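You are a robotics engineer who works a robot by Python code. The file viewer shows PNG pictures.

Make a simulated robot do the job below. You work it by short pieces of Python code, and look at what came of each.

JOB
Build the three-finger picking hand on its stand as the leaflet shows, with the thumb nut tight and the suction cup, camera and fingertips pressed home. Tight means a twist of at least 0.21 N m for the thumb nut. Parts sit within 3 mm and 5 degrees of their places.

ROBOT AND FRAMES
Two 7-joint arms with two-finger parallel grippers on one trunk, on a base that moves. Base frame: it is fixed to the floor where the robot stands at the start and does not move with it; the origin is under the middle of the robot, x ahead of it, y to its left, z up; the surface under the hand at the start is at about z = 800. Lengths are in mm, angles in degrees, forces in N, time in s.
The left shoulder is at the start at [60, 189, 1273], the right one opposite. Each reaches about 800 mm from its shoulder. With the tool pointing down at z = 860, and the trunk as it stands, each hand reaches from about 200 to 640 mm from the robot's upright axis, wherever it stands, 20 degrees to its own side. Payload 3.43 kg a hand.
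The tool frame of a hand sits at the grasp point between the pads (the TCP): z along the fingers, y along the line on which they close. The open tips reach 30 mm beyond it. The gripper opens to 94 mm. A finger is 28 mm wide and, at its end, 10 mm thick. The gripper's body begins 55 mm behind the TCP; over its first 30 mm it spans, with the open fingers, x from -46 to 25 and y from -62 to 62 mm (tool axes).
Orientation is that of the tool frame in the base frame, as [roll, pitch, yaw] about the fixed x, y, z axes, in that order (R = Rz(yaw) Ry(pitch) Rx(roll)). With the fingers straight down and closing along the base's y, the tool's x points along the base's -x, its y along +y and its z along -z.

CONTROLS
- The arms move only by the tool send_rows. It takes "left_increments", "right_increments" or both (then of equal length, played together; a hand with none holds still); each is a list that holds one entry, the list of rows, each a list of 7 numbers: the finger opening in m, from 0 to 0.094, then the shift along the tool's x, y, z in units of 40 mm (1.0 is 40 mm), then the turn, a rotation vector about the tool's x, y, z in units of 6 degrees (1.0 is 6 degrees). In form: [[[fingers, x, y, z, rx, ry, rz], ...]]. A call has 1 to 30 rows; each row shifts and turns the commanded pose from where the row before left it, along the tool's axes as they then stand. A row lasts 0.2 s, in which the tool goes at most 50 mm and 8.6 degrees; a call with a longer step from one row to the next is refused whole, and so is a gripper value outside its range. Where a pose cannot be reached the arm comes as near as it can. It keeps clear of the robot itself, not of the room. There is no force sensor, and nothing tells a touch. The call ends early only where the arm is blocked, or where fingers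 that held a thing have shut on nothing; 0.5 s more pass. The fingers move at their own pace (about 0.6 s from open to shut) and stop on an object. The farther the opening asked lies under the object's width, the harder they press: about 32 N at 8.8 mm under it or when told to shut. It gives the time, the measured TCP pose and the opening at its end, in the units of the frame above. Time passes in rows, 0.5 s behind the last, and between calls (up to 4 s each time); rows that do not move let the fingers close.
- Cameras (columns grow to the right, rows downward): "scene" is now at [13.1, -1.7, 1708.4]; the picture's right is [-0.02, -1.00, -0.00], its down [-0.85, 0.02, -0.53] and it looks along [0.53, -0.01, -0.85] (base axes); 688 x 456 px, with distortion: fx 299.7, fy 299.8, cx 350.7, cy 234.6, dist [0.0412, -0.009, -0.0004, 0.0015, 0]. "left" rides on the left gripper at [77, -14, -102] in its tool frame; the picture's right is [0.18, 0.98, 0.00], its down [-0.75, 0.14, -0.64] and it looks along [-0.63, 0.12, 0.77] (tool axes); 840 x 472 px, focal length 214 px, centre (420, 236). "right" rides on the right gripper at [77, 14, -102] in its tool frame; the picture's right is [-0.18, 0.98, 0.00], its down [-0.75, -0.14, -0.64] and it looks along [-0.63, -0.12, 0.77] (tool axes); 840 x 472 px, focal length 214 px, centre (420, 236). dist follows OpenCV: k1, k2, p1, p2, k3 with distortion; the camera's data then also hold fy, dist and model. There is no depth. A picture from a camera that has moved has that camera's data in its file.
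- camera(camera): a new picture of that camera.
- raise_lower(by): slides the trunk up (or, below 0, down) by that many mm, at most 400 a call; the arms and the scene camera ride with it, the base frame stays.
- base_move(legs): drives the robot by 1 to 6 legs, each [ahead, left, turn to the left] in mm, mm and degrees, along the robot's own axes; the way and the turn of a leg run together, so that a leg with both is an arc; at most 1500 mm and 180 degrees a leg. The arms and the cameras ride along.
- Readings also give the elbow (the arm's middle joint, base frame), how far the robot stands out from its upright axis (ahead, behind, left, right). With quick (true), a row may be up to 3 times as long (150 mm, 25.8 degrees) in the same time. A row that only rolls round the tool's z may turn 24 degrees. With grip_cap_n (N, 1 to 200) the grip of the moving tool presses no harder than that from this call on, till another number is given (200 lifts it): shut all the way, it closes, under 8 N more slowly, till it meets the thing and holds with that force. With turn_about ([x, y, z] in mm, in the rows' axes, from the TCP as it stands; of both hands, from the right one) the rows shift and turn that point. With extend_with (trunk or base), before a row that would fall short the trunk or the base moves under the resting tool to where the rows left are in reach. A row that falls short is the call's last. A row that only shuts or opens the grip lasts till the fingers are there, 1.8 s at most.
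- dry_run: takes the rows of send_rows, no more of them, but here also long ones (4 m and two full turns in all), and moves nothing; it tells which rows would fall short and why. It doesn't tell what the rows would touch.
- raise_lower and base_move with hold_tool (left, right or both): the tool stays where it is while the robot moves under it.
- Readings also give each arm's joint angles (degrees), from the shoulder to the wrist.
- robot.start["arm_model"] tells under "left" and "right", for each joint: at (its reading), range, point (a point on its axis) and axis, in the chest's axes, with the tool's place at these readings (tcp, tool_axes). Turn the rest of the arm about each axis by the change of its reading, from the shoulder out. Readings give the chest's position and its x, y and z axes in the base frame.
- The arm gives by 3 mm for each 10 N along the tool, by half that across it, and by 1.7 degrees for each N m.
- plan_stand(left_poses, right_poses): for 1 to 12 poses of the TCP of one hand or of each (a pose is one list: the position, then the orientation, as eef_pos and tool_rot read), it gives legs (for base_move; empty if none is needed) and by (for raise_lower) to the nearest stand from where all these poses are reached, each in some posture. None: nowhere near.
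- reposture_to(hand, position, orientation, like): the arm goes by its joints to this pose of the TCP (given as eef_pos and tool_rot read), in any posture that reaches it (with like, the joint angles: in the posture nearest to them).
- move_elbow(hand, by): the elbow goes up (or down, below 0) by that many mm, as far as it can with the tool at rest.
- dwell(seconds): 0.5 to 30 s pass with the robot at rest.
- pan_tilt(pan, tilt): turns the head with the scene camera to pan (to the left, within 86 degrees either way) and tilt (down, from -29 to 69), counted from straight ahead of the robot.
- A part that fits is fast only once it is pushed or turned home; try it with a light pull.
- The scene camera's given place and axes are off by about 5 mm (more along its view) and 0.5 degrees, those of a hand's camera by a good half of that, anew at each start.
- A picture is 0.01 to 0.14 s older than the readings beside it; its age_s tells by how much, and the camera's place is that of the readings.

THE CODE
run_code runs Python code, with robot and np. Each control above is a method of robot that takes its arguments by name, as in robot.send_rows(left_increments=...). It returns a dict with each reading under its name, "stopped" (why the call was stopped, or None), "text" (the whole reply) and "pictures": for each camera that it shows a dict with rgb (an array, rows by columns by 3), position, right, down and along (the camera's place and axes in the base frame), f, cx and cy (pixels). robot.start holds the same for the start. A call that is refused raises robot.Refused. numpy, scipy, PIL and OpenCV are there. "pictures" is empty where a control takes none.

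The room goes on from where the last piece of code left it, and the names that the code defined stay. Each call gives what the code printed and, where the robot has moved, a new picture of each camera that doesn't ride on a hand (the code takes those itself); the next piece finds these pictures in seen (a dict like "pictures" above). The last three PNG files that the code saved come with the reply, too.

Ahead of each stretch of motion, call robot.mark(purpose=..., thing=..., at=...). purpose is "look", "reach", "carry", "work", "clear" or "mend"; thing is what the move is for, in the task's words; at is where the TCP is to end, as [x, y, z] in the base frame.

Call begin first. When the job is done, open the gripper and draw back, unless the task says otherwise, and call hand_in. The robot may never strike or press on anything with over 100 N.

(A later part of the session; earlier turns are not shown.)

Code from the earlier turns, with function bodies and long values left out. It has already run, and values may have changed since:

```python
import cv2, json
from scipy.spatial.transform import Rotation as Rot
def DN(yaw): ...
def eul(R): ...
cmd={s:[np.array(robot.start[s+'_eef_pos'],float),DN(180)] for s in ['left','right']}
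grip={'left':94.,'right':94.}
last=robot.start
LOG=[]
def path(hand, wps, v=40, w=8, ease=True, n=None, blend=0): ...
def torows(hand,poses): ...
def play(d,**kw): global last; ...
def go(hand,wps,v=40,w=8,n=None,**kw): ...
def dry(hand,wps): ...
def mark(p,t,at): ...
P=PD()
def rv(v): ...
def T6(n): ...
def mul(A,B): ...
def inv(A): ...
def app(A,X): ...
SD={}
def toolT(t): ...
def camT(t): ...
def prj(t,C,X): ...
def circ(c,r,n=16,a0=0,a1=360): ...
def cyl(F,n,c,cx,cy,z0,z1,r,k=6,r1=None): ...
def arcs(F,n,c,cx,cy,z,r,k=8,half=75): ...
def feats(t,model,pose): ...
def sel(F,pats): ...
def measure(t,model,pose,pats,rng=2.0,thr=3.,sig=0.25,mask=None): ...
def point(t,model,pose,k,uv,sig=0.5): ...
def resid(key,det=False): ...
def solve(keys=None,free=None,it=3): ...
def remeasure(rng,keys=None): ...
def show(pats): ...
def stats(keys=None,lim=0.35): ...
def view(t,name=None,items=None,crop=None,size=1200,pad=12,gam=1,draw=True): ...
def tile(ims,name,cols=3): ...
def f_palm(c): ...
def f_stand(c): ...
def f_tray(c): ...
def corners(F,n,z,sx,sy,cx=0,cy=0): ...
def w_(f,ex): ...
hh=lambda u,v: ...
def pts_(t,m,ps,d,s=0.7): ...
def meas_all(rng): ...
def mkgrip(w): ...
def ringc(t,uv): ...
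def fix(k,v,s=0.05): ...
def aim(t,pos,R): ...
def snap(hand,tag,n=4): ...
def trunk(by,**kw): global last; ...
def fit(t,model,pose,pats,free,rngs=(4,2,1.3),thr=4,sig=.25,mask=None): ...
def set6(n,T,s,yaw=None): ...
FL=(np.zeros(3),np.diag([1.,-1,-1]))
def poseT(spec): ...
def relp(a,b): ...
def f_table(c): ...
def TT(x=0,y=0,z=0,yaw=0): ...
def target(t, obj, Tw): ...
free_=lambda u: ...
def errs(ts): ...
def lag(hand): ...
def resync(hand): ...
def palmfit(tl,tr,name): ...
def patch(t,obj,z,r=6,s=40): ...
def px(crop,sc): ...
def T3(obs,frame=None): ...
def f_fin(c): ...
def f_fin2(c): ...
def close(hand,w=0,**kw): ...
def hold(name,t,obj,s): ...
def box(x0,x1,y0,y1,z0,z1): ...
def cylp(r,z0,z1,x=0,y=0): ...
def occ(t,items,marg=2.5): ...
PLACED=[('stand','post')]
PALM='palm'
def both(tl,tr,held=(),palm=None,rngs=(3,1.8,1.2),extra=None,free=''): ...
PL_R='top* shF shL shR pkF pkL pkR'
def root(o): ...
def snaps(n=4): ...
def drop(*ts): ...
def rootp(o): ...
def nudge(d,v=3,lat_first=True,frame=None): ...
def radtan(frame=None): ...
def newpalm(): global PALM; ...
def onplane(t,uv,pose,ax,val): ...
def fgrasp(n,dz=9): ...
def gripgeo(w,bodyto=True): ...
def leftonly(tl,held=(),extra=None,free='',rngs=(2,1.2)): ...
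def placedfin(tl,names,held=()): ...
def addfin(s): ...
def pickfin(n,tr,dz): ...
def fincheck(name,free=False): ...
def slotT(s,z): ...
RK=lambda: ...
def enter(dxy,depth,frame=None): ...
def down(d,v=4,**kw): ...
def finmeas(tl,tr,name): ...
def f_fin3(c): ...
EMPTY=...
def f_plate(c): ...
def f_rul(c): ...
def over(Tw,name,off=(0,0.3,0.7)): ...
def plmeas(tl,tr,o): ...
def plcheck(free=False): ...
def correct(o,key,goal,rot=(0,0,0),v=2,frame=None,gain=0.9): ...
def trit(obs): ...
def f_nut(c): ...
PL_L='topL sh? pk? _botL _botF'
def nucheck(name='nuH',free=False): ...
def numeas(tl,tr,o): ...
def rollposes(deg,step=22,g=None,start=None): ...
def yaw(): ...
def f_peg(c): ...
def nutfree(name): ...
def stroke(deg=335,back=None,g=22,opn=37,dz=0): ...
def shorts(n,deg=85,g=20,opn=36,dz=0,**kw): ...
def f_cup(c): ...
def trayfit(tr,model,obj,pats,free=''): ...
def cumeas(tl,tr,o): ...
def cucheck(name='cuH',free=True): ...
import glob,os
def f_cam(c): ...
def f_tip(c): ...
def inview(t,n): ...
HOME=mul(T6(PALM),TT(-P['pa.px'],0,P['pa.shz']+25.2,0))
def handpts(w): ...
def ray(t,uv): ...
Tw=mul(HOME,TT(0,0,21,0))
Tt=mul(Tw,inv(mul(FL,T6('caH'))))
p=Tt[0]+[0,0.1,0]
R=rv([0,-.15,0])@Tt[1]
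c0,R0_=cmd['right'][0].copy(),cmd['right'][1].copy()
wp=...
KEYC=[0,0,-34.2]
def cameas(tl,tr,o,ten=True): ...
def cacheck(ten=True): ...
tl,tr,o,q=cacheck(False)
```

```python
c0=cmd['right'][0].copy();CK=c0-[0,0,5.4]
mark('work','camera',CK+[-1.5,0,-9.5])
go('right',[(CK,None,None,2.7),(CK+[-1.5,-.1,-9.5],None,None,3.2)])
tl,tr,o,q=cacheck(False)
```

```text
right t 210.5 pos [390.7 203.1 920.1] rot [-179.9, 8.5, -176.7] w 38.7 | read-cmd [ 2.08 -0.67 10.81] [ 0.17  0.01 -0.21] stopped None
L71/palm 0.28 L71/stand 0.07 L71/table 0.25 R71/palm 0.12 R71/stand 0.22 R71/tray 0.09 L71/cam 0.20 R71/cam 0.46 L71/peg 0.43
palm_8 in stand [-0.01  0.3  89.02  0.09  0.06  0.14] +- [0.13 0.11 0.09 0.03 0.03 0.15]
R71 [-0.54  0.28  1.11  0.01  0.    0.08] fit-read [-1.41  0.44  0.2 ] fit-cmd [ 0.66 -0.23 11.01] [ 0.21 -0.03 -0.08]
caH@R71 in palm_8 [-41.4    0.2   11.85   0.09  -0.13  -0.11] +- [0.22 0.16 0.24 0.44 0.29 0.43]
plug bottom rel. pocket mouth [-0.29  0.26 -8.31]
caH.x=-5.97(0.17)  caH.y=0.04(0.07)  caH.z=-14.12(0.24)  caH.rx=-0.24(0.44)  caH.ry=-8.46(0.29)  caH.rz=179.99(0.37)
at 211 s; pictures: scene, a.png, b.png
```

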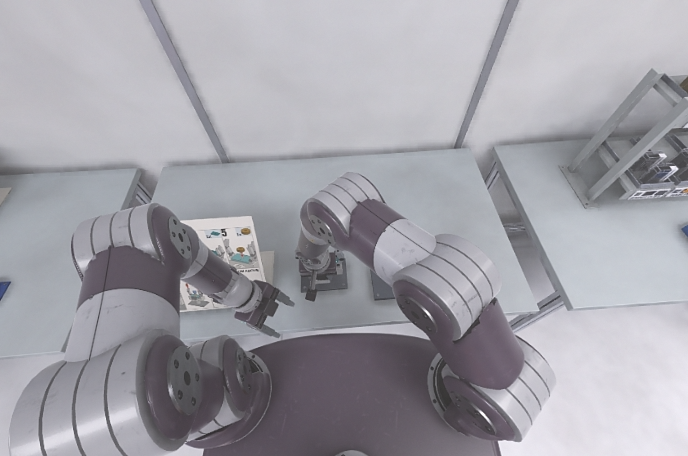

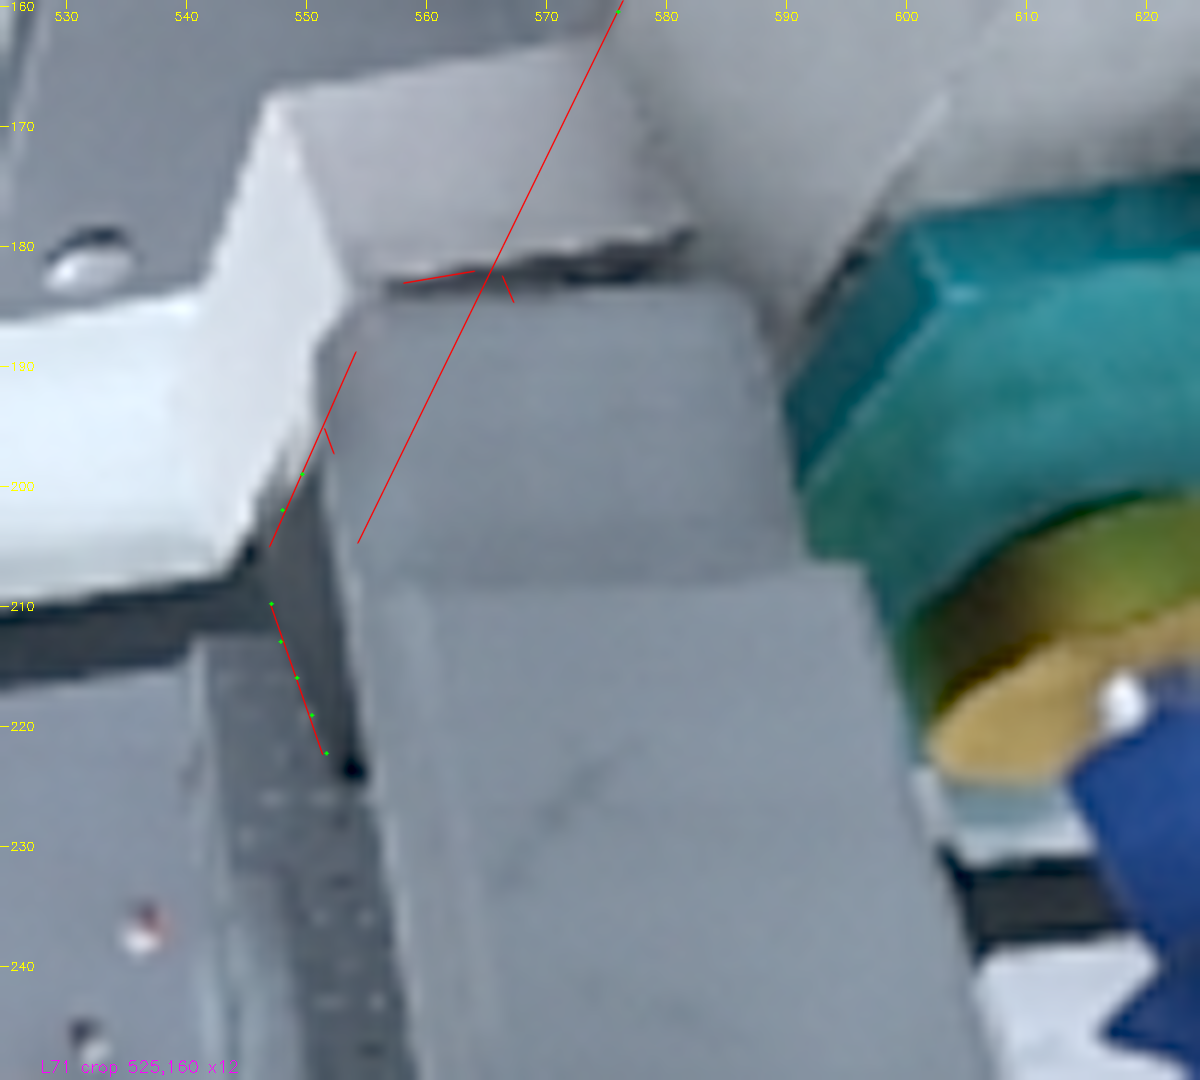

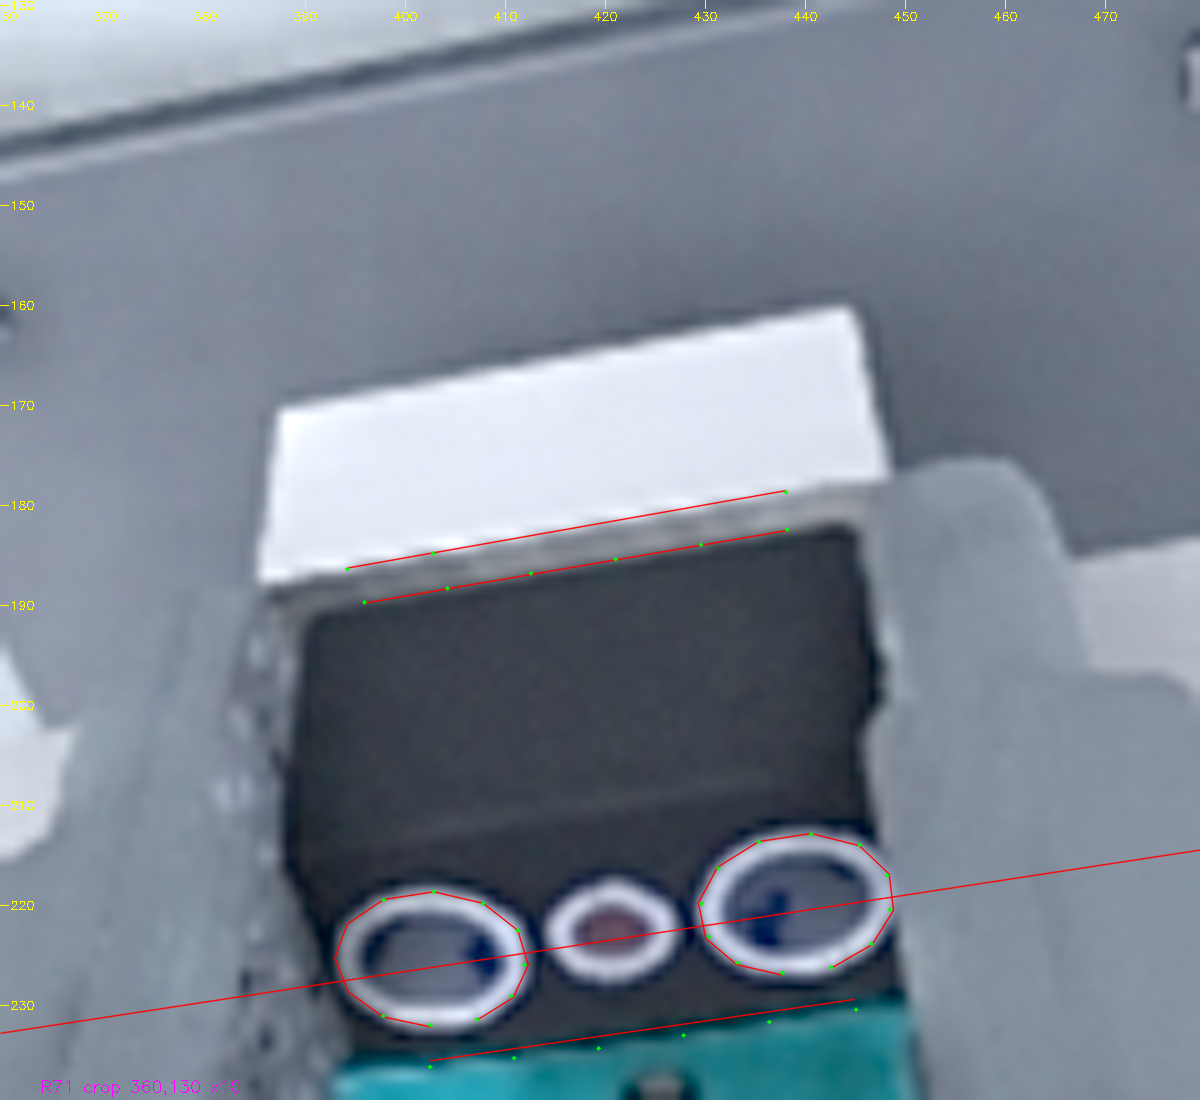

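```python
pp=np.array([CK[0],CK[1]-.1,921.3]);mark('work','camera',pp)
go('right',[(pp,None,None,5)])
tl,tr,o,q=cacheck(False)
```

```text
right t 211.5 pos [390.8 203.1 920.1] rot [-179.9, 8.4, -176.7] w 38.7 | read-cmd [ 0.68 -0.67 -1.2 ] [ 0.16  0.11 -0.21] stopped None
L72/palm 0.21 L72/stand 0.12 L72/table 0.20 R72/palm 0.12 R72/stand 0.23 R72/tray 0.08 L72/cam 0.40 R72/cam 0.43 L72/peg 0.30
palm_8 in stand [-0.06  0.43 88.97  0.08  0.06  0.23] +- [0.13 0.11 0.08 0.03 0.03 0.15]
R72 [-1.   -0.14  1.02 -0.02 -0.02  0.07] fit-read [-1.42  0.54  0.19] fit-cmd [-0.74 -0.14 -1.01] [ 0.18  0.09 -0.07]
caH@R72 in palm_8 [-41.31   0.24  11.95   0.08   0.03  -0.18] +- [0.23 0.17 0.24 0.45 0.29 0.44]
plug bottom rel. pocket mouth [-0.29  0.29 -8.21]
caH.x=-5.94(0.17)  caH.y=0.03(0.07)  caH.z=-14.06(0.25)  caH.rx=-0.25(0.44)  caH.ry=-8.49(0.29)  caH.rz=180.00(0.38)
at 212 s; pictures: scene, a.png, b.png
```

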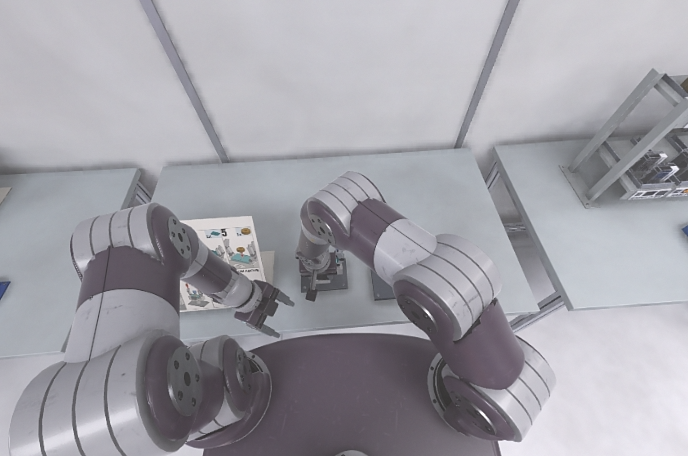

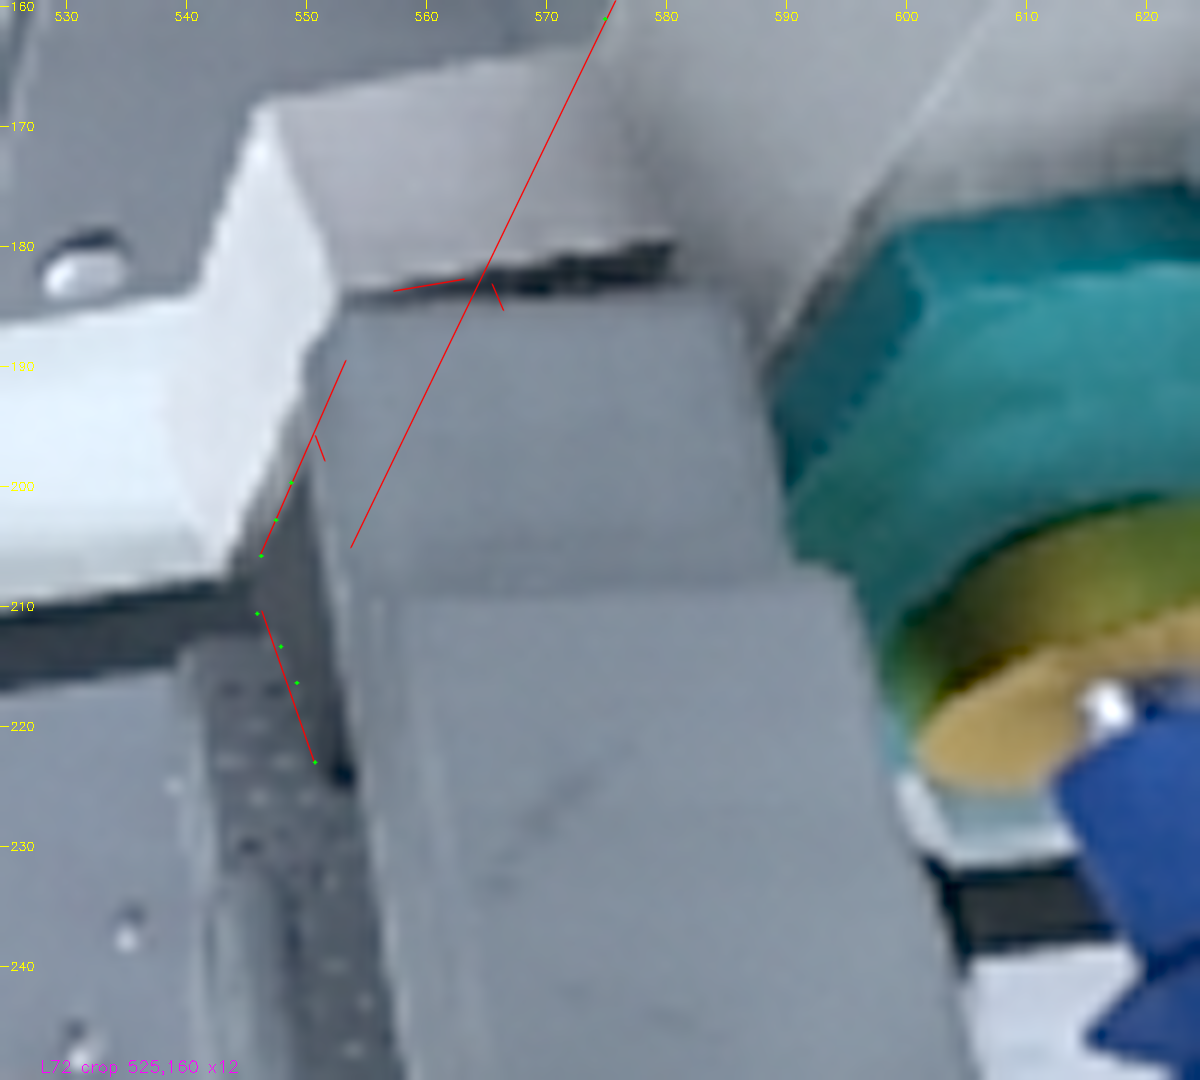

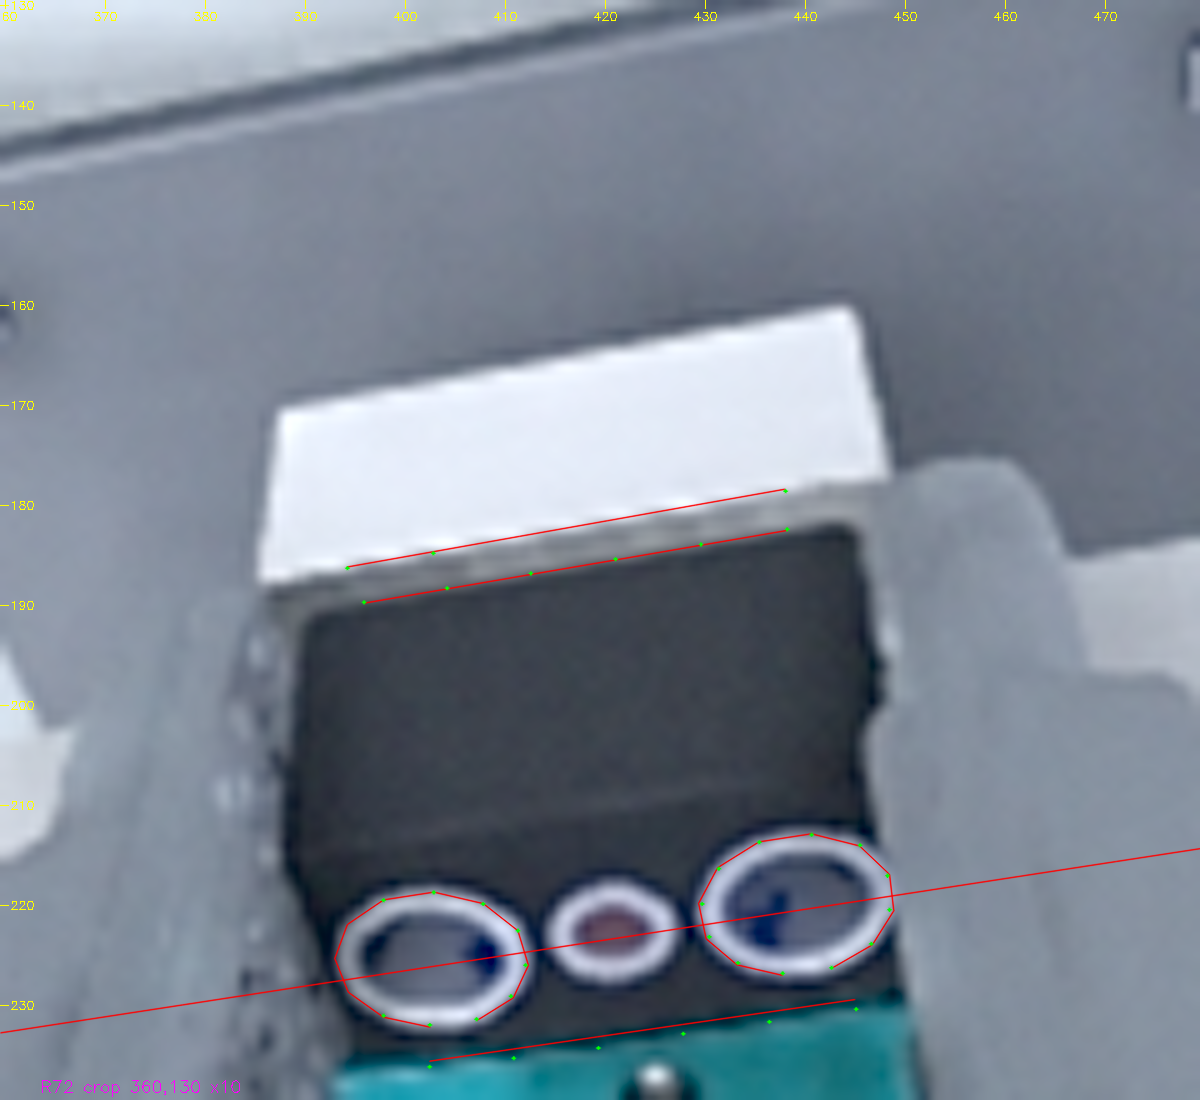

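```python
def shift(a,b,crop):
    g=lambda t:cv2.GaussianBlur(SD[t]['img'][crop[1]:crop[3],crop[0]:crop[2]].mean(2).astype(np.float32),(0,0),1)
    W=np.eye(2,3,dtype=np.float32);cv2.findTransformECC(g(a),g(b),W,cv2.MOTION_TRANSLATION,(3,100,1e-6));return W[:,2]
for t in('L68','L69','L70','L71','L72'): print(t,shift('L69',t,(680,230,770,300)))
for t in('L60','L61','L62','L63','L64','L65'): print(t,shift('L61',t,(720,120,830,240)))
for t in('R71','R72'): print(t,shift('R71',t,(380,150,452,180)))
for h_,q_,pos,rot in LOG[-22:]:
    if h_=='right': print(np.round(q_[0],1),np.round(np.array(pos)-q_[0],1))
```

```text
L68 [ 0.25 -0.  ]
L69 [-0. -0.]
L70 [ 0.42 -0.19]
L71 [ 2.6  -0.92]
L72 [ 0.31 -0.32]
L60 [0.2 0.1]
L61 [ 0. -0.]
L62 [ 0.38 -0.03]
L63 [ 3.61 -1.93]
L64 [ 5.85 -2.85]
L65 [-0.43 -0.45]
R71 [0. 0.]
R72 [ 0.17 -0.03]
[438.4 206.6 939.4] [ 0.4 -1.1 -0.5]
[438.4 206.6 939.4] [ 0.7 -0.9 -0.5]
[438.4 206.6 939.4] [ 0.6 -0.8 -0.5]
[438.4 206.6 939.4] [ 0.3  0.7 -0.8]
[438.4 206.6 939.4] [ 0.1  0.3 -0.7]
[ 456.5 -183.8  902.9] [ 0.2  0.1 -1.6]
[ 457.2 -183.   874.4] [-0.7  0.7  0.5]
[438.6 206.4 997. ] [0.2 0.6 0.9]
[438.5 206.2 989.8] [ 0.1 -0.5  0.9]
[438.5 206.6 983.8] [-0.4 -0.2 -0. ]
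[438.5 206.3 974.8] [-0.  -0.2  7.4]
[438.5 206.3 970.3] [-0.1 -0.1 11.9]
[438.5 206.3 983.1] [-0.  -0.1 -0.9]
[ 438.5  206.3 1045.1] [ 0.5 -0.5  0.2]
[ 514.  -179.6  878.8] [ 1.5 -0.4  1.2]
[ 513.9 -179.1  854.7] [ 0.5 -1.1 -0.3]
[390.1 203.8 940.6] [0.9 0.  1.4]
[389.5 204.2 929.2] [-0.1 -0.5  1. ]
[390.1 203.9 924.2] [ 0.2 -0.4  1.4]
[388.6 203.8 909.3] [ 2.1 -0.7 10.8]
[390.1 203.8 921.3] [ 0.7 -0.7 -1.2]
at 212 s; pictures: none, as the robot has not moved
```

```python
mark('work','camera',cmd['right'][0]+[0,0,1]);down(-1.0,2)
tl,tr,o,q=cacheck(False)
print(shift('R71',tr,(380,150,452,180)),shift('L69',tl,(680,230,770,300)))
os.remove('a.png');os.remove('b.png')
```

```text
right t 211.8 pos [390.8 203.1 920.1] rot [-179.9, 8.4, -176.7] w 38.7 | read-cmd [ 0.68 -0.67 -2.2 ] [ 0.16  0.11 -0.21] stopped None
L73/palm 0.22 L73/stand 0.14 L73/table 0.22 R73/palm 0.11 R73/stand 0.22 R73/tray 0.09 L73/cam 0.33 R73/cam 0.42 L73/peg 0.24
palm_8 in stand [-0.04  0.4  88.95  0.08  0.06  0.17] +- [0.13 0.11 0.08 0.03 0.03 0.15]
R73 [-0.99 -0.2   1.07 -0.01 -0.02  0.07] fit-read [-1.42  0.49  0.24] fit-cmd [-0.75 -0.18 -1.96] [ 0.2   0.1  -0.06]
caH@R73 in palm_8 [-41.42   0.19  12.1    0.21  -0.01  -0.03] +- [0.21 0.16 0.22 0.44 0.29 0.44]
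plug bottom rel. pocket mouth [-0.38  0.32 -8.06]
caH.x=-5.88(0.17)  caH.y=0.01(0.07)  caH.z=-13.96(0.23)  caH.rx=-0.35(0.44)  caH.ry=-8.44(0.28)  caH.rz=180.07(0.38)
[ 0.18 -0.03] [-0.18 -0.47]
at 212 s; pictures: scene
```

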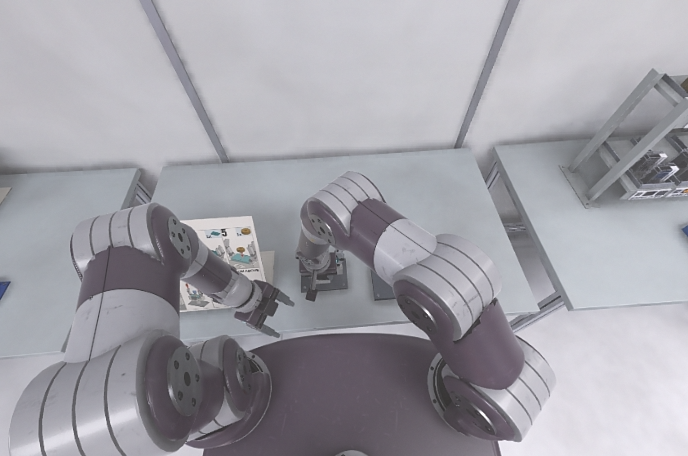

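```python
set6('cam',poseT(o),[.5,.5,.5,1,1,1]);PLACED.append(('cam','cam'))
def tri(obs):
    A=np.zeros((3,3));b=np.zeros(3)
    for t,uv in obs:
        o_,d=ray(t,uv);M=np.eye(3)-np.outer(d,d);A+=M;b+=M@o_
    X=np.linalg.solve(A,b);return X,app(inv(T6('tray')),X),[np.round(prj(t,camT(t),X[None])[0]-uv,1) for t,uv in obs]
view('R58','a.png',[],crop=(430,40,700,180),size=1700,gam=.7)
view('R66','b.png',[],crop=(330,0,840,200),size=1700,gam=.7)
f=px((10,90),5)
print(tri([('R58',(540,149.5)),('R63',f(935,467))]))
print(tri([('R58',(607,137.5)),('R63',f(1107,431))]))
print(tri([('R58',(677.5,124.5)),('R63',f(1284,395))]))
print(tri([('R58',(505,109.5)),('R63',f(692,361))]))
```

```text
(array([450.87, -83.34, 821.37]), array([-5.14, -0.01,  5.84]), [array([-0. ,  0.3]), array([-0.2, -0.2])])
(array([447.79, -33.06, 821.46]), array([-5.24, 50.36,  5.93]), [array([-0., -0.]), array([-0.1, -0.1])])
(array([444.76,  16.38, 821.47]), array([-5.32, 99.89,  5.93]), [array([-0.,  0.]), array([-0.1, -0.1])])
(array([ 417.66, -116.16,  823.62]), array([-40.24, -30.8 ,   8.1 ]), [array([-0.1,  0.4]), array([-0.3, -0.3])])
at 212 s; pictures: a.png, b.png
```

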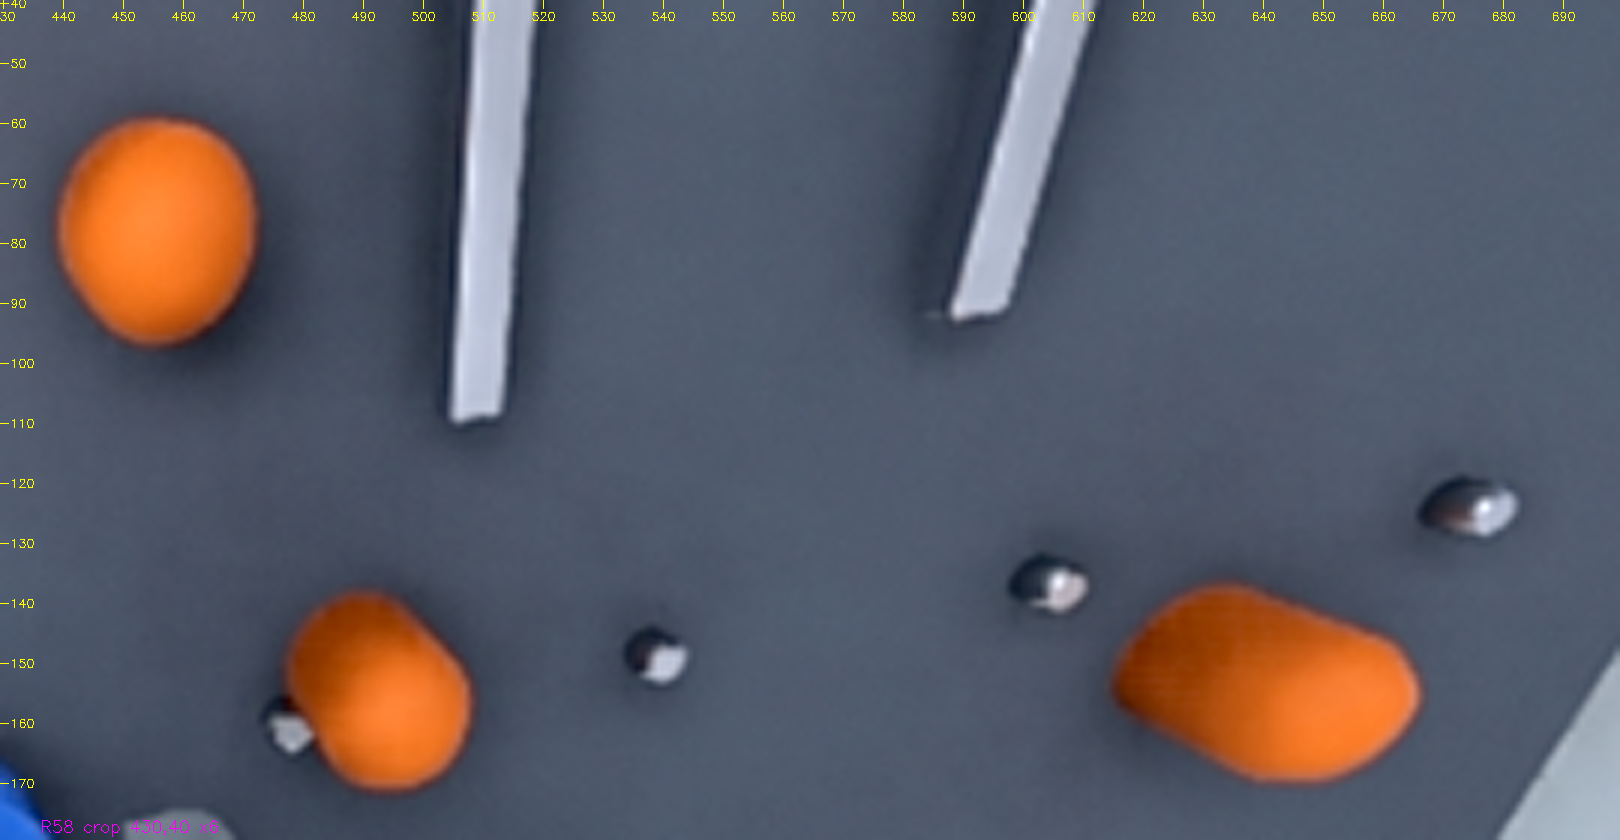

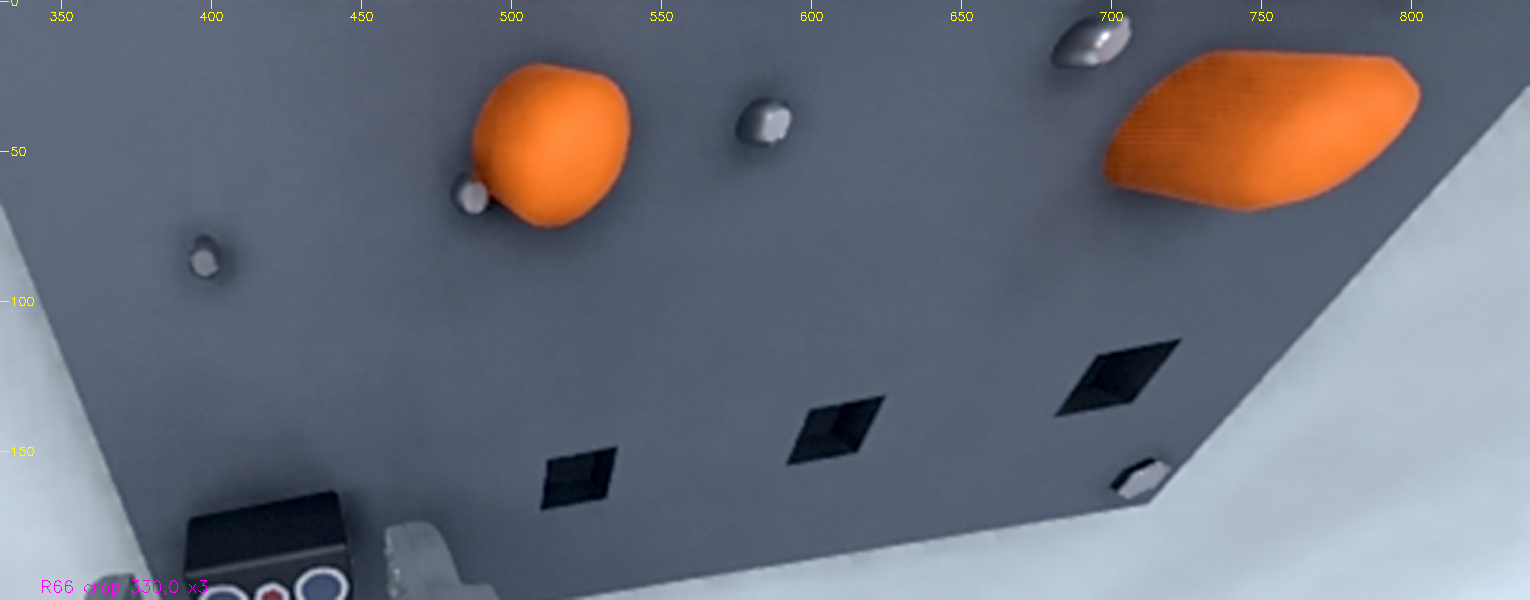

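```python
c0,R0_=cmd['right'][0].copy(),cmd['right'][1].copy()
up=c0+[-8,0,34];mark('clear','camera',up)
ps=[(c0-[0,0,2.2],R0_,0),(c0-[0,0,2.2],R0_,52)]+path('right',[(up,R0_,52)],v=20);play({'right':ps})
tl,tr=snaps();TCAM=(tl,tr)
RT=rv([0.1,-.2,0])@DN(183.4)
def gtip(n): return T6(n)[0]+[0,0.3,38.6]
p=gtip('t1');mark('reach','fingertip',p)
ps=path('right',[([382,95,958],None,33),(p+[-22,28,78],RT,None),(p+[0,0,34],RT,None,28),(p,RT,None,12)]);ps+=[(p,RT,33)]
play({'right':ps})
tl,tr=snaps();trayfit(tr,'tip','t1','*');print(toolT(tr)[0]-T6('t1')[0])
view(tr,'a.png',crop=(350,130,490,240),gam=.7)
view(TCAM[1],'b.png',[('cam','cam','s* v* l?')],crop=(330,90,510,250),gam=.6,draw=False)
view(tl,'c.png',[('cam','cam','s* v* l?')],crop=(520,140,680,280),gam=.6,draw=False)
```

```text
right t 213.2 pos [382.5 205.2 955.8] rot [-179.9, 8.4, -176.7] w 51.7 | read-cmd [ 0.38  1.43 -0.5 ] [ 0.16  0.11 -0.21] stopped None
right t 215.3 pos [418.2  47.6 941.8] rot [-179.9, 3.2, -176.6] w 32.9 | read-cmd [-43.18  54.92  87.21] [-0.01 -3.   -0.01] stopped None
('R75', 'tip', 't1') rms 0.12 {}
('R75', 'tray', 'tray') rms 0.04 {}
R75 [-0.36  0.57 -0.11  0.01  0.03 -0.02] fit-read [-0.49  0.58 -0.09] fit-cmd [-43.67  55.5   87.12] [ 0.   -2.99 -0.07]
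[-43.67  55.8  125.72]
at 215 s; pictures: scene, a.png, b.png, c.png
```

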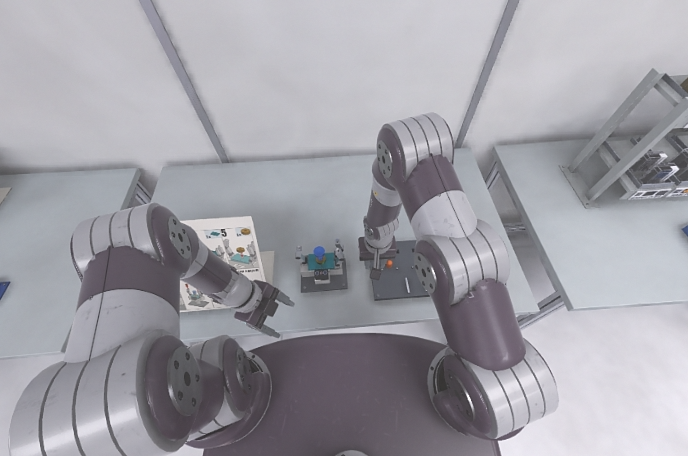

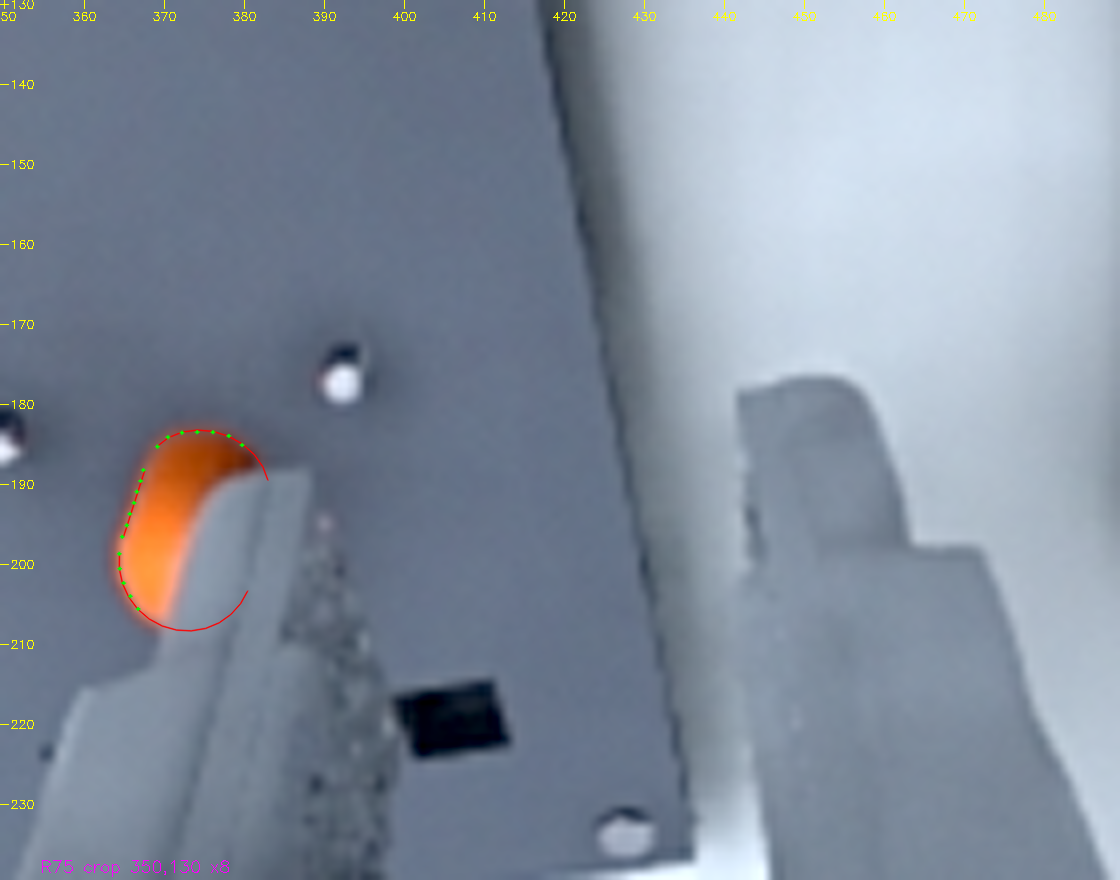

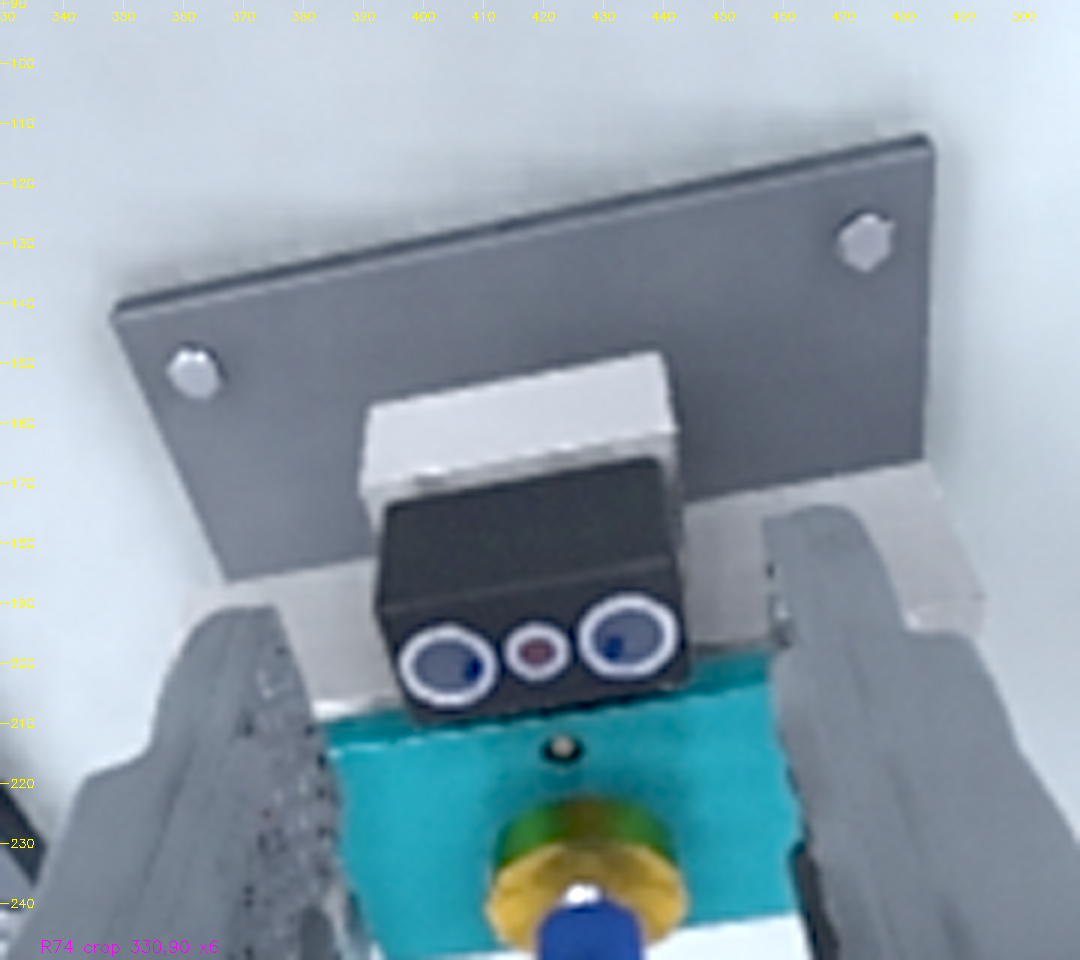

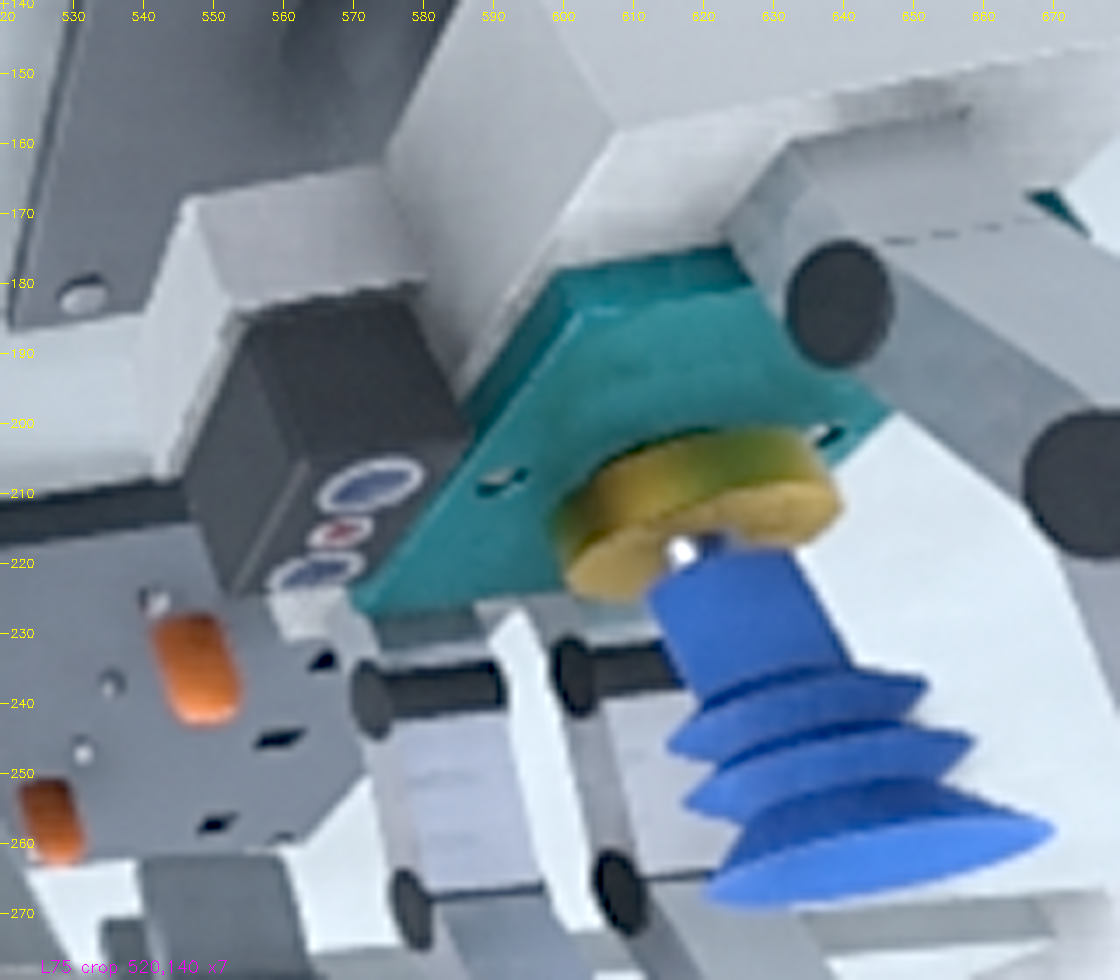

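```python
resync('right');print(SD['R58'].keys());print(robot.start['arm_model']['right'])
p=gtip('t1')
def dryp(ps,hand='right'):
    r=robot.dry_run(**{hand+'_increments':[torows(hand,ps)]});print(r['text']);return r
r=dryp(path('right',[(p+[-12,15,62],RT,None),(p+[0,0,34],RT,None,28),(p,RT,None,12)]));print(r.keys())
```

```text
dict_keys(['position', 'right', 'down', 'along', 'f', 'cx', 'cy', 'age_s', 'rgb', 'tag', 'hand', 'tcp', 'R', 'cmd', 'w', 'T0', 'pose', 'img'])
{'at': [0.83, 17.51, 11.11, 104.73, 0.0, 46.65, -0.84], 'range': [[-129.0, 129.0], [-18.0, 155.0], [-26.0, 95.0], [2.0, 147.0], [-164.0, 164.0], [-115.0, 55.0], [-172.0, 172.0]], 'point': [[58.6, -188.6, -99.5], [58.5, -188.6, 0.5], [106.1, -189.3, 152.0], [212.4, -190.8, 274.9], [299.2, -192.1, 240.8], [433.1, -194.0, 114.7], [433.2, -194.0, 44.7]], 'axis': [[0.0012, -0.0002, -1.0], [0.0145, 0.9999, -0.0002], [0.0145, 0.9999, -0.0002], [0.0145, 0.9999, -0.0002], [0.728, -0.0107, -0.6855], [0.0145, 0.9999, -0.0002], [0.0013, -0.0002, -1.0]], 'slides': [False, False, False, False, False, False, False], 'tcp': [433.3, -194.1, -90.3], 'tool_axes': [[-1.0, -0.0001, -0.0013], [-0.0001, 1.0, -0.0002], [0.0013, -0.0002, -1.0]]}
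right hand would fall short: row 1, 2 (row 1: joint 5 at its end (1 is at the shoulder); short by 11.0 mm and 1.0 degrees; another posture of the arm reaches the last pose; with extend_with the robot looks for a place from which the rows are in reach)
dict_keys(['stopped', 'text', 'right hand would fall short', 'pictures'])
at 215 s; pictures: scene
```

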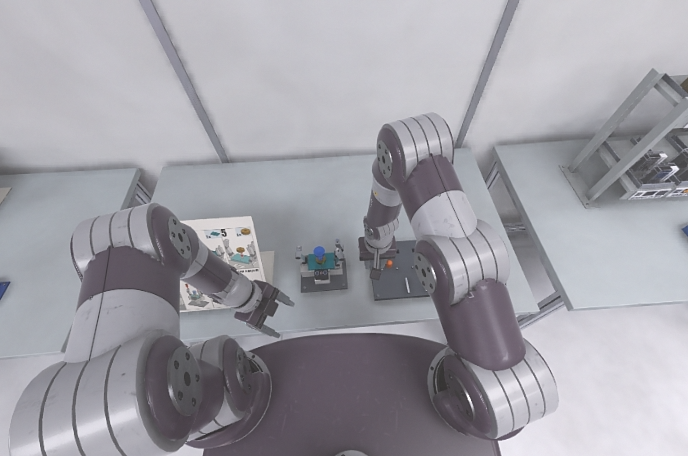

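```python
AM=robot.start['arm_model']['right']
def fk(q):
    T=(np.array(AM['tcp'],float),np.array(AM['tool_axes'],float).T)
    for i in range(6,-1,-1):
        ax=np.array(AM['axis'][i]);Rj=rv(ax/np.linalg.norm(ax)*(q[i]-AM['at'][i]));pt=np.array(AM['point'][i]);T=(pt+Rj@(T[0]-pt),Rj@T[1])
    return mul((np.array(last['chest position']),np.array(last['chest axes']).T),T)
q0=np.array(last['right_joint angles']);print(fk(q0)[0],eul(fk(q0)[1]))
from scipy.optimize import least_squares
def ik(pos,R,j3,q=None):
    f=lambda x:(lambda T:np.r_[T[0]-pos,3*np.degrees(Rot.from_matrix(T[1].T@R).as_rotvec())])(fk([x[0],x[1],j3,x[2],0,x[3],x[4]]))
    x=least_squares(f,[-10,40,100,15,10]).x;return np.array([x[0],x[1],j3,x[2],0,x[3],x[4]])
pre=p+[-6,8,58]
for j3 in(0,20,40):
    print(j3)
    for nm,X in(('pre',pre),('t1',p),('t2',gtip('t2')),('t3',gtip('t3')),('B',T6('pgB')[0]+[0,0,38]),('T',T6('pgT')[0]+[0,0,38])): print('  ',nm,ik(X,RT,j3).round())
q1=ik(pre,RT,35)
for s in np.linspace(0,1,7): T=fk(q0+(q1-q0)*s);print(T[0].round(),np.round(eul(T[1])))
```

```text
[415.38  47.36 941.51] [-179.87    3.14 -176.71]
0
   pre [-10.  65.   0. 103.   0.  11.   6.]
   t1 [-8. 75.  0. 95.  0.  9.  5.]
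   t2 [  9.  75.   0.  98.   0.   7. -12.]
   t3 [ 15.  74.   0. 109.   0.  -3. -18.]
   B [-29.  52.   0.  96.   0.  31.  26.]
   T [-41.  58.   0.  82.   0.  40.  38.]
20
   pre [-10.  55.  20.  91.   0.  14.   6.]
   t1 [-8. 66. 20. 82.  0. 12.  5.]
   t2 [  9.  65.  20.  86.   0.   9. -12.]
   t3 [ 15.  63.  20.  97.   0.  -1. -18.]
   B [-29.  43.  20.  84.   0.  34.  26.]
   T [-41.  49.  20.  69.   0.  42.  38.]
40
   pre [-10.  45.  40.  77.   0.  18.   6.]
   t1 [-8. 57. 40. 67.  0. 16.  5.]
   t2 [  9.  56.  40.  71.   0.  13. -12.]
   t3 [ 15.  53.  40.  83.   0.   4. -18.]
   B [-29.  33.  40.  68.   0.  38.  26.]
   T [-41.  41.  40.  52.   0.  47.  38.]
[415.  47. 942.] [-180.    3. -177.]
[443.  49. 938.] [ 178.    8. -177.]
[460.  55. 936.] [ 175.   10. -177.]
[466.  58. 932.] [ 172.    9. -177.]
[462.  53. 926.] [ 171.    6. -176.]
[456.  33. 919.] [ 174.    3. -176.]
[455.   1. 913.] [-180.    0. -177.]
at 215 s; pictures: none, as the robot has not moved
```

```python
q1=ik(pre,RT,32)
mark('reach','fingertip',pre)
last=robot.reposture_to(hand='right',position=[float(x) for x in pre],orientation=[float(x) for x in eul(RT)],like=[float(x) for x in q1]);print(last['text'])
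resync('right');grip['right']=33
tl,tr=snaps();trayfit(tr,'tip','t1','*');print(toolT(tr)[0]-T6('t1')[0])
view(tr,'a.png',crop=(250,60,590,260),gam=.7)
```

```text
t: 218.7
left_eef_pos: [258.5, 306.1, 961.6]
left_tool_rot: [175.1, 21.8, 66.3]
left_gripper_width: 72.0
left_joint angles: [18.9, -10.7, 94.8, 85.6, 43.5, 28.7, -173.5]
left_elbow: [193.3, 356.1, 1412.9]
right_eef_pos: [455.2, -0.5, 911.8]
right_tool_rot: [179.8, 0.3, -176.5]
right_gripper_width: 32.9
right_joint angles: [-9.5, 71.0, -11.8, 110.1, 0.6, 10.2, 5.5]
right_elbow: [369.5, -14.8, 1376.5]
trunk travel left (down, up): [-847.0, 143.0]
robot x, y, heading: [9.8, 125.1, -0.0]
stands out: [492.0, 247.0, 319.0, 264.0]
chest position: [10.2, 123.3, 1274.0]
chest axes: [[1.0, 0.0025, -0.0015], [-0.0025, 1.0, -0.0004], [0.0015, 0.0004, 1.0]]
head pan, tilt: [-1.2, 57.8]
('R76', 'tip', 't1') rms 0.12 {}
('R76', 'tray', 'tray') rms 0.08 {}
R76 [-0.36  0.45  0.27 -0.01  0.07 -0.03] fit-read [0.16 0.95 0.58] fit-cmd [0.16 0.95 0.58] [-0.07 -0.02 -0.04]
[-6.02  8.07 96.39]
at 219 s; pictures: scene, a.png
```

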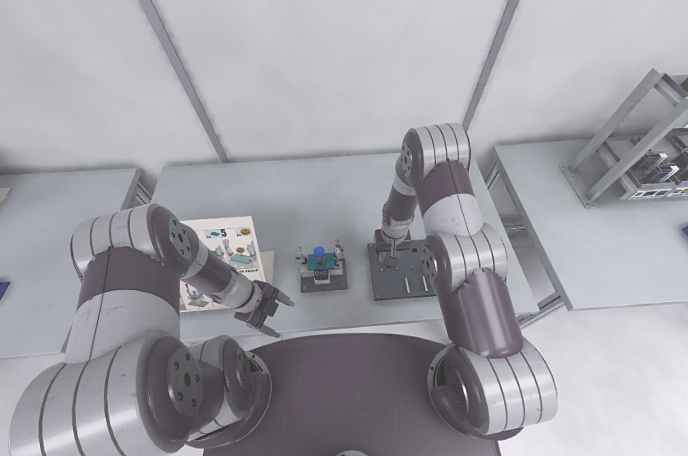

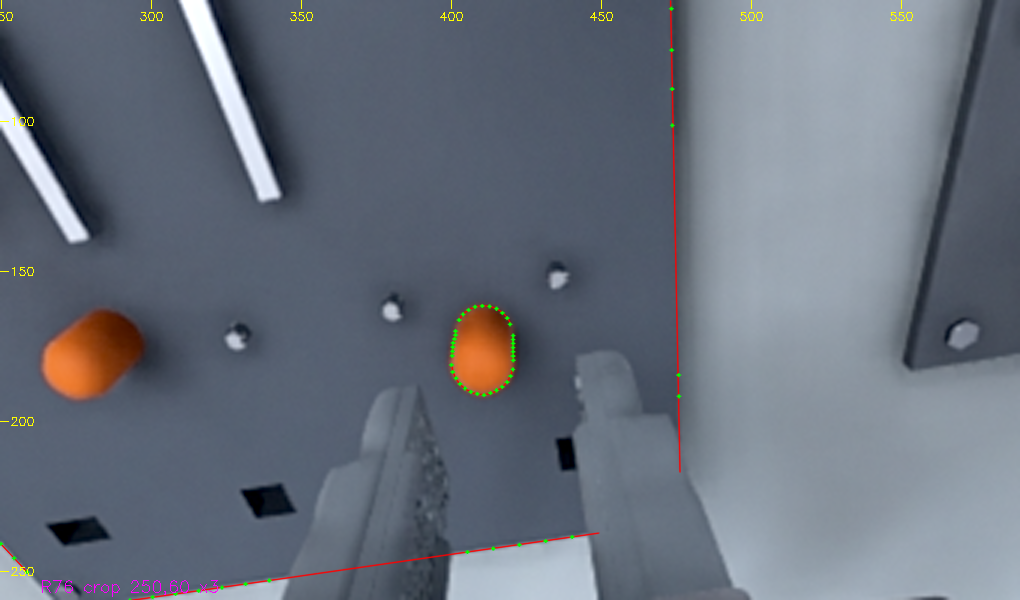

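```python
cmd['right']=[pre.copy(),RT.copy()]
_play=play
def play(d,**kw):
    r=_play(d,**kw)
    if 'out of reach' in r['text']: print(r['text']);raise RuntimeError('short')
    return r
p=gtip('t1')+[0,-.1,0];mark('reach','fingertip',p)
ps=path('right',[(p+[0,0,30],RT,33,22),(p,RT,None,12)]);ps+=[(p,RT,33),(p,RT,0)];play({'right':ps})
def tipheld(n):
    tl,tr=snaps();h_=n+'H';set6(n+'g',T6(n),[.7,.9,.3,1,1,-1])
    trayfit(tr,'tip',n+'g','*',free=n+'g.*');relp(n+'g',n)
    set6(h_,mul(inv(mul(toolT(tr),FL)),T6(n+'g')),[.5,.4,.5,.6,1,-1]);show(h_+'.*')
    view(tr,'a.png',crop=(370,150,470,230),gam=.7);return tl,tr
tl,tr=tipheld('t1')
```

```text
right t 220.5 pos [462.   -6.6 854.5] rot [179.8, 0.2, -176.5] w 16.9 | read-cmd [ 0.62  0.82 -0.09] [0.11 0.01 0.1 ] stopped None
('R77', 'tip', 't1g') rms 0.43 {}
('R77', 'tray', 'tray') rms 0.09 {}
R77 [-0.52  0.01  0.17 -0.01  0.01  0.03] fit-read [-0.42 -0.5   0.03] fit-cmd [ 0.2   0.32 -0.06] [-0.01  0.    0.12]
t1g in t1 [ 0.69  0.62  0.04  0.21 -0.03 -0.  ] +- [0.47 0.2  0.29 0.85 0.58 0.  ]
t1H.x=-0.36(-1.00)  t1H.y=-0.01(-1.00)  t1H.z=-38.49(-1.00)  t1H.rx=-0.10(-1.00)  t1H.ry=0.02(-1.00)  t1H.rz=176.48(-1.00)
at 221 s; pictures: scene, a.png
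```

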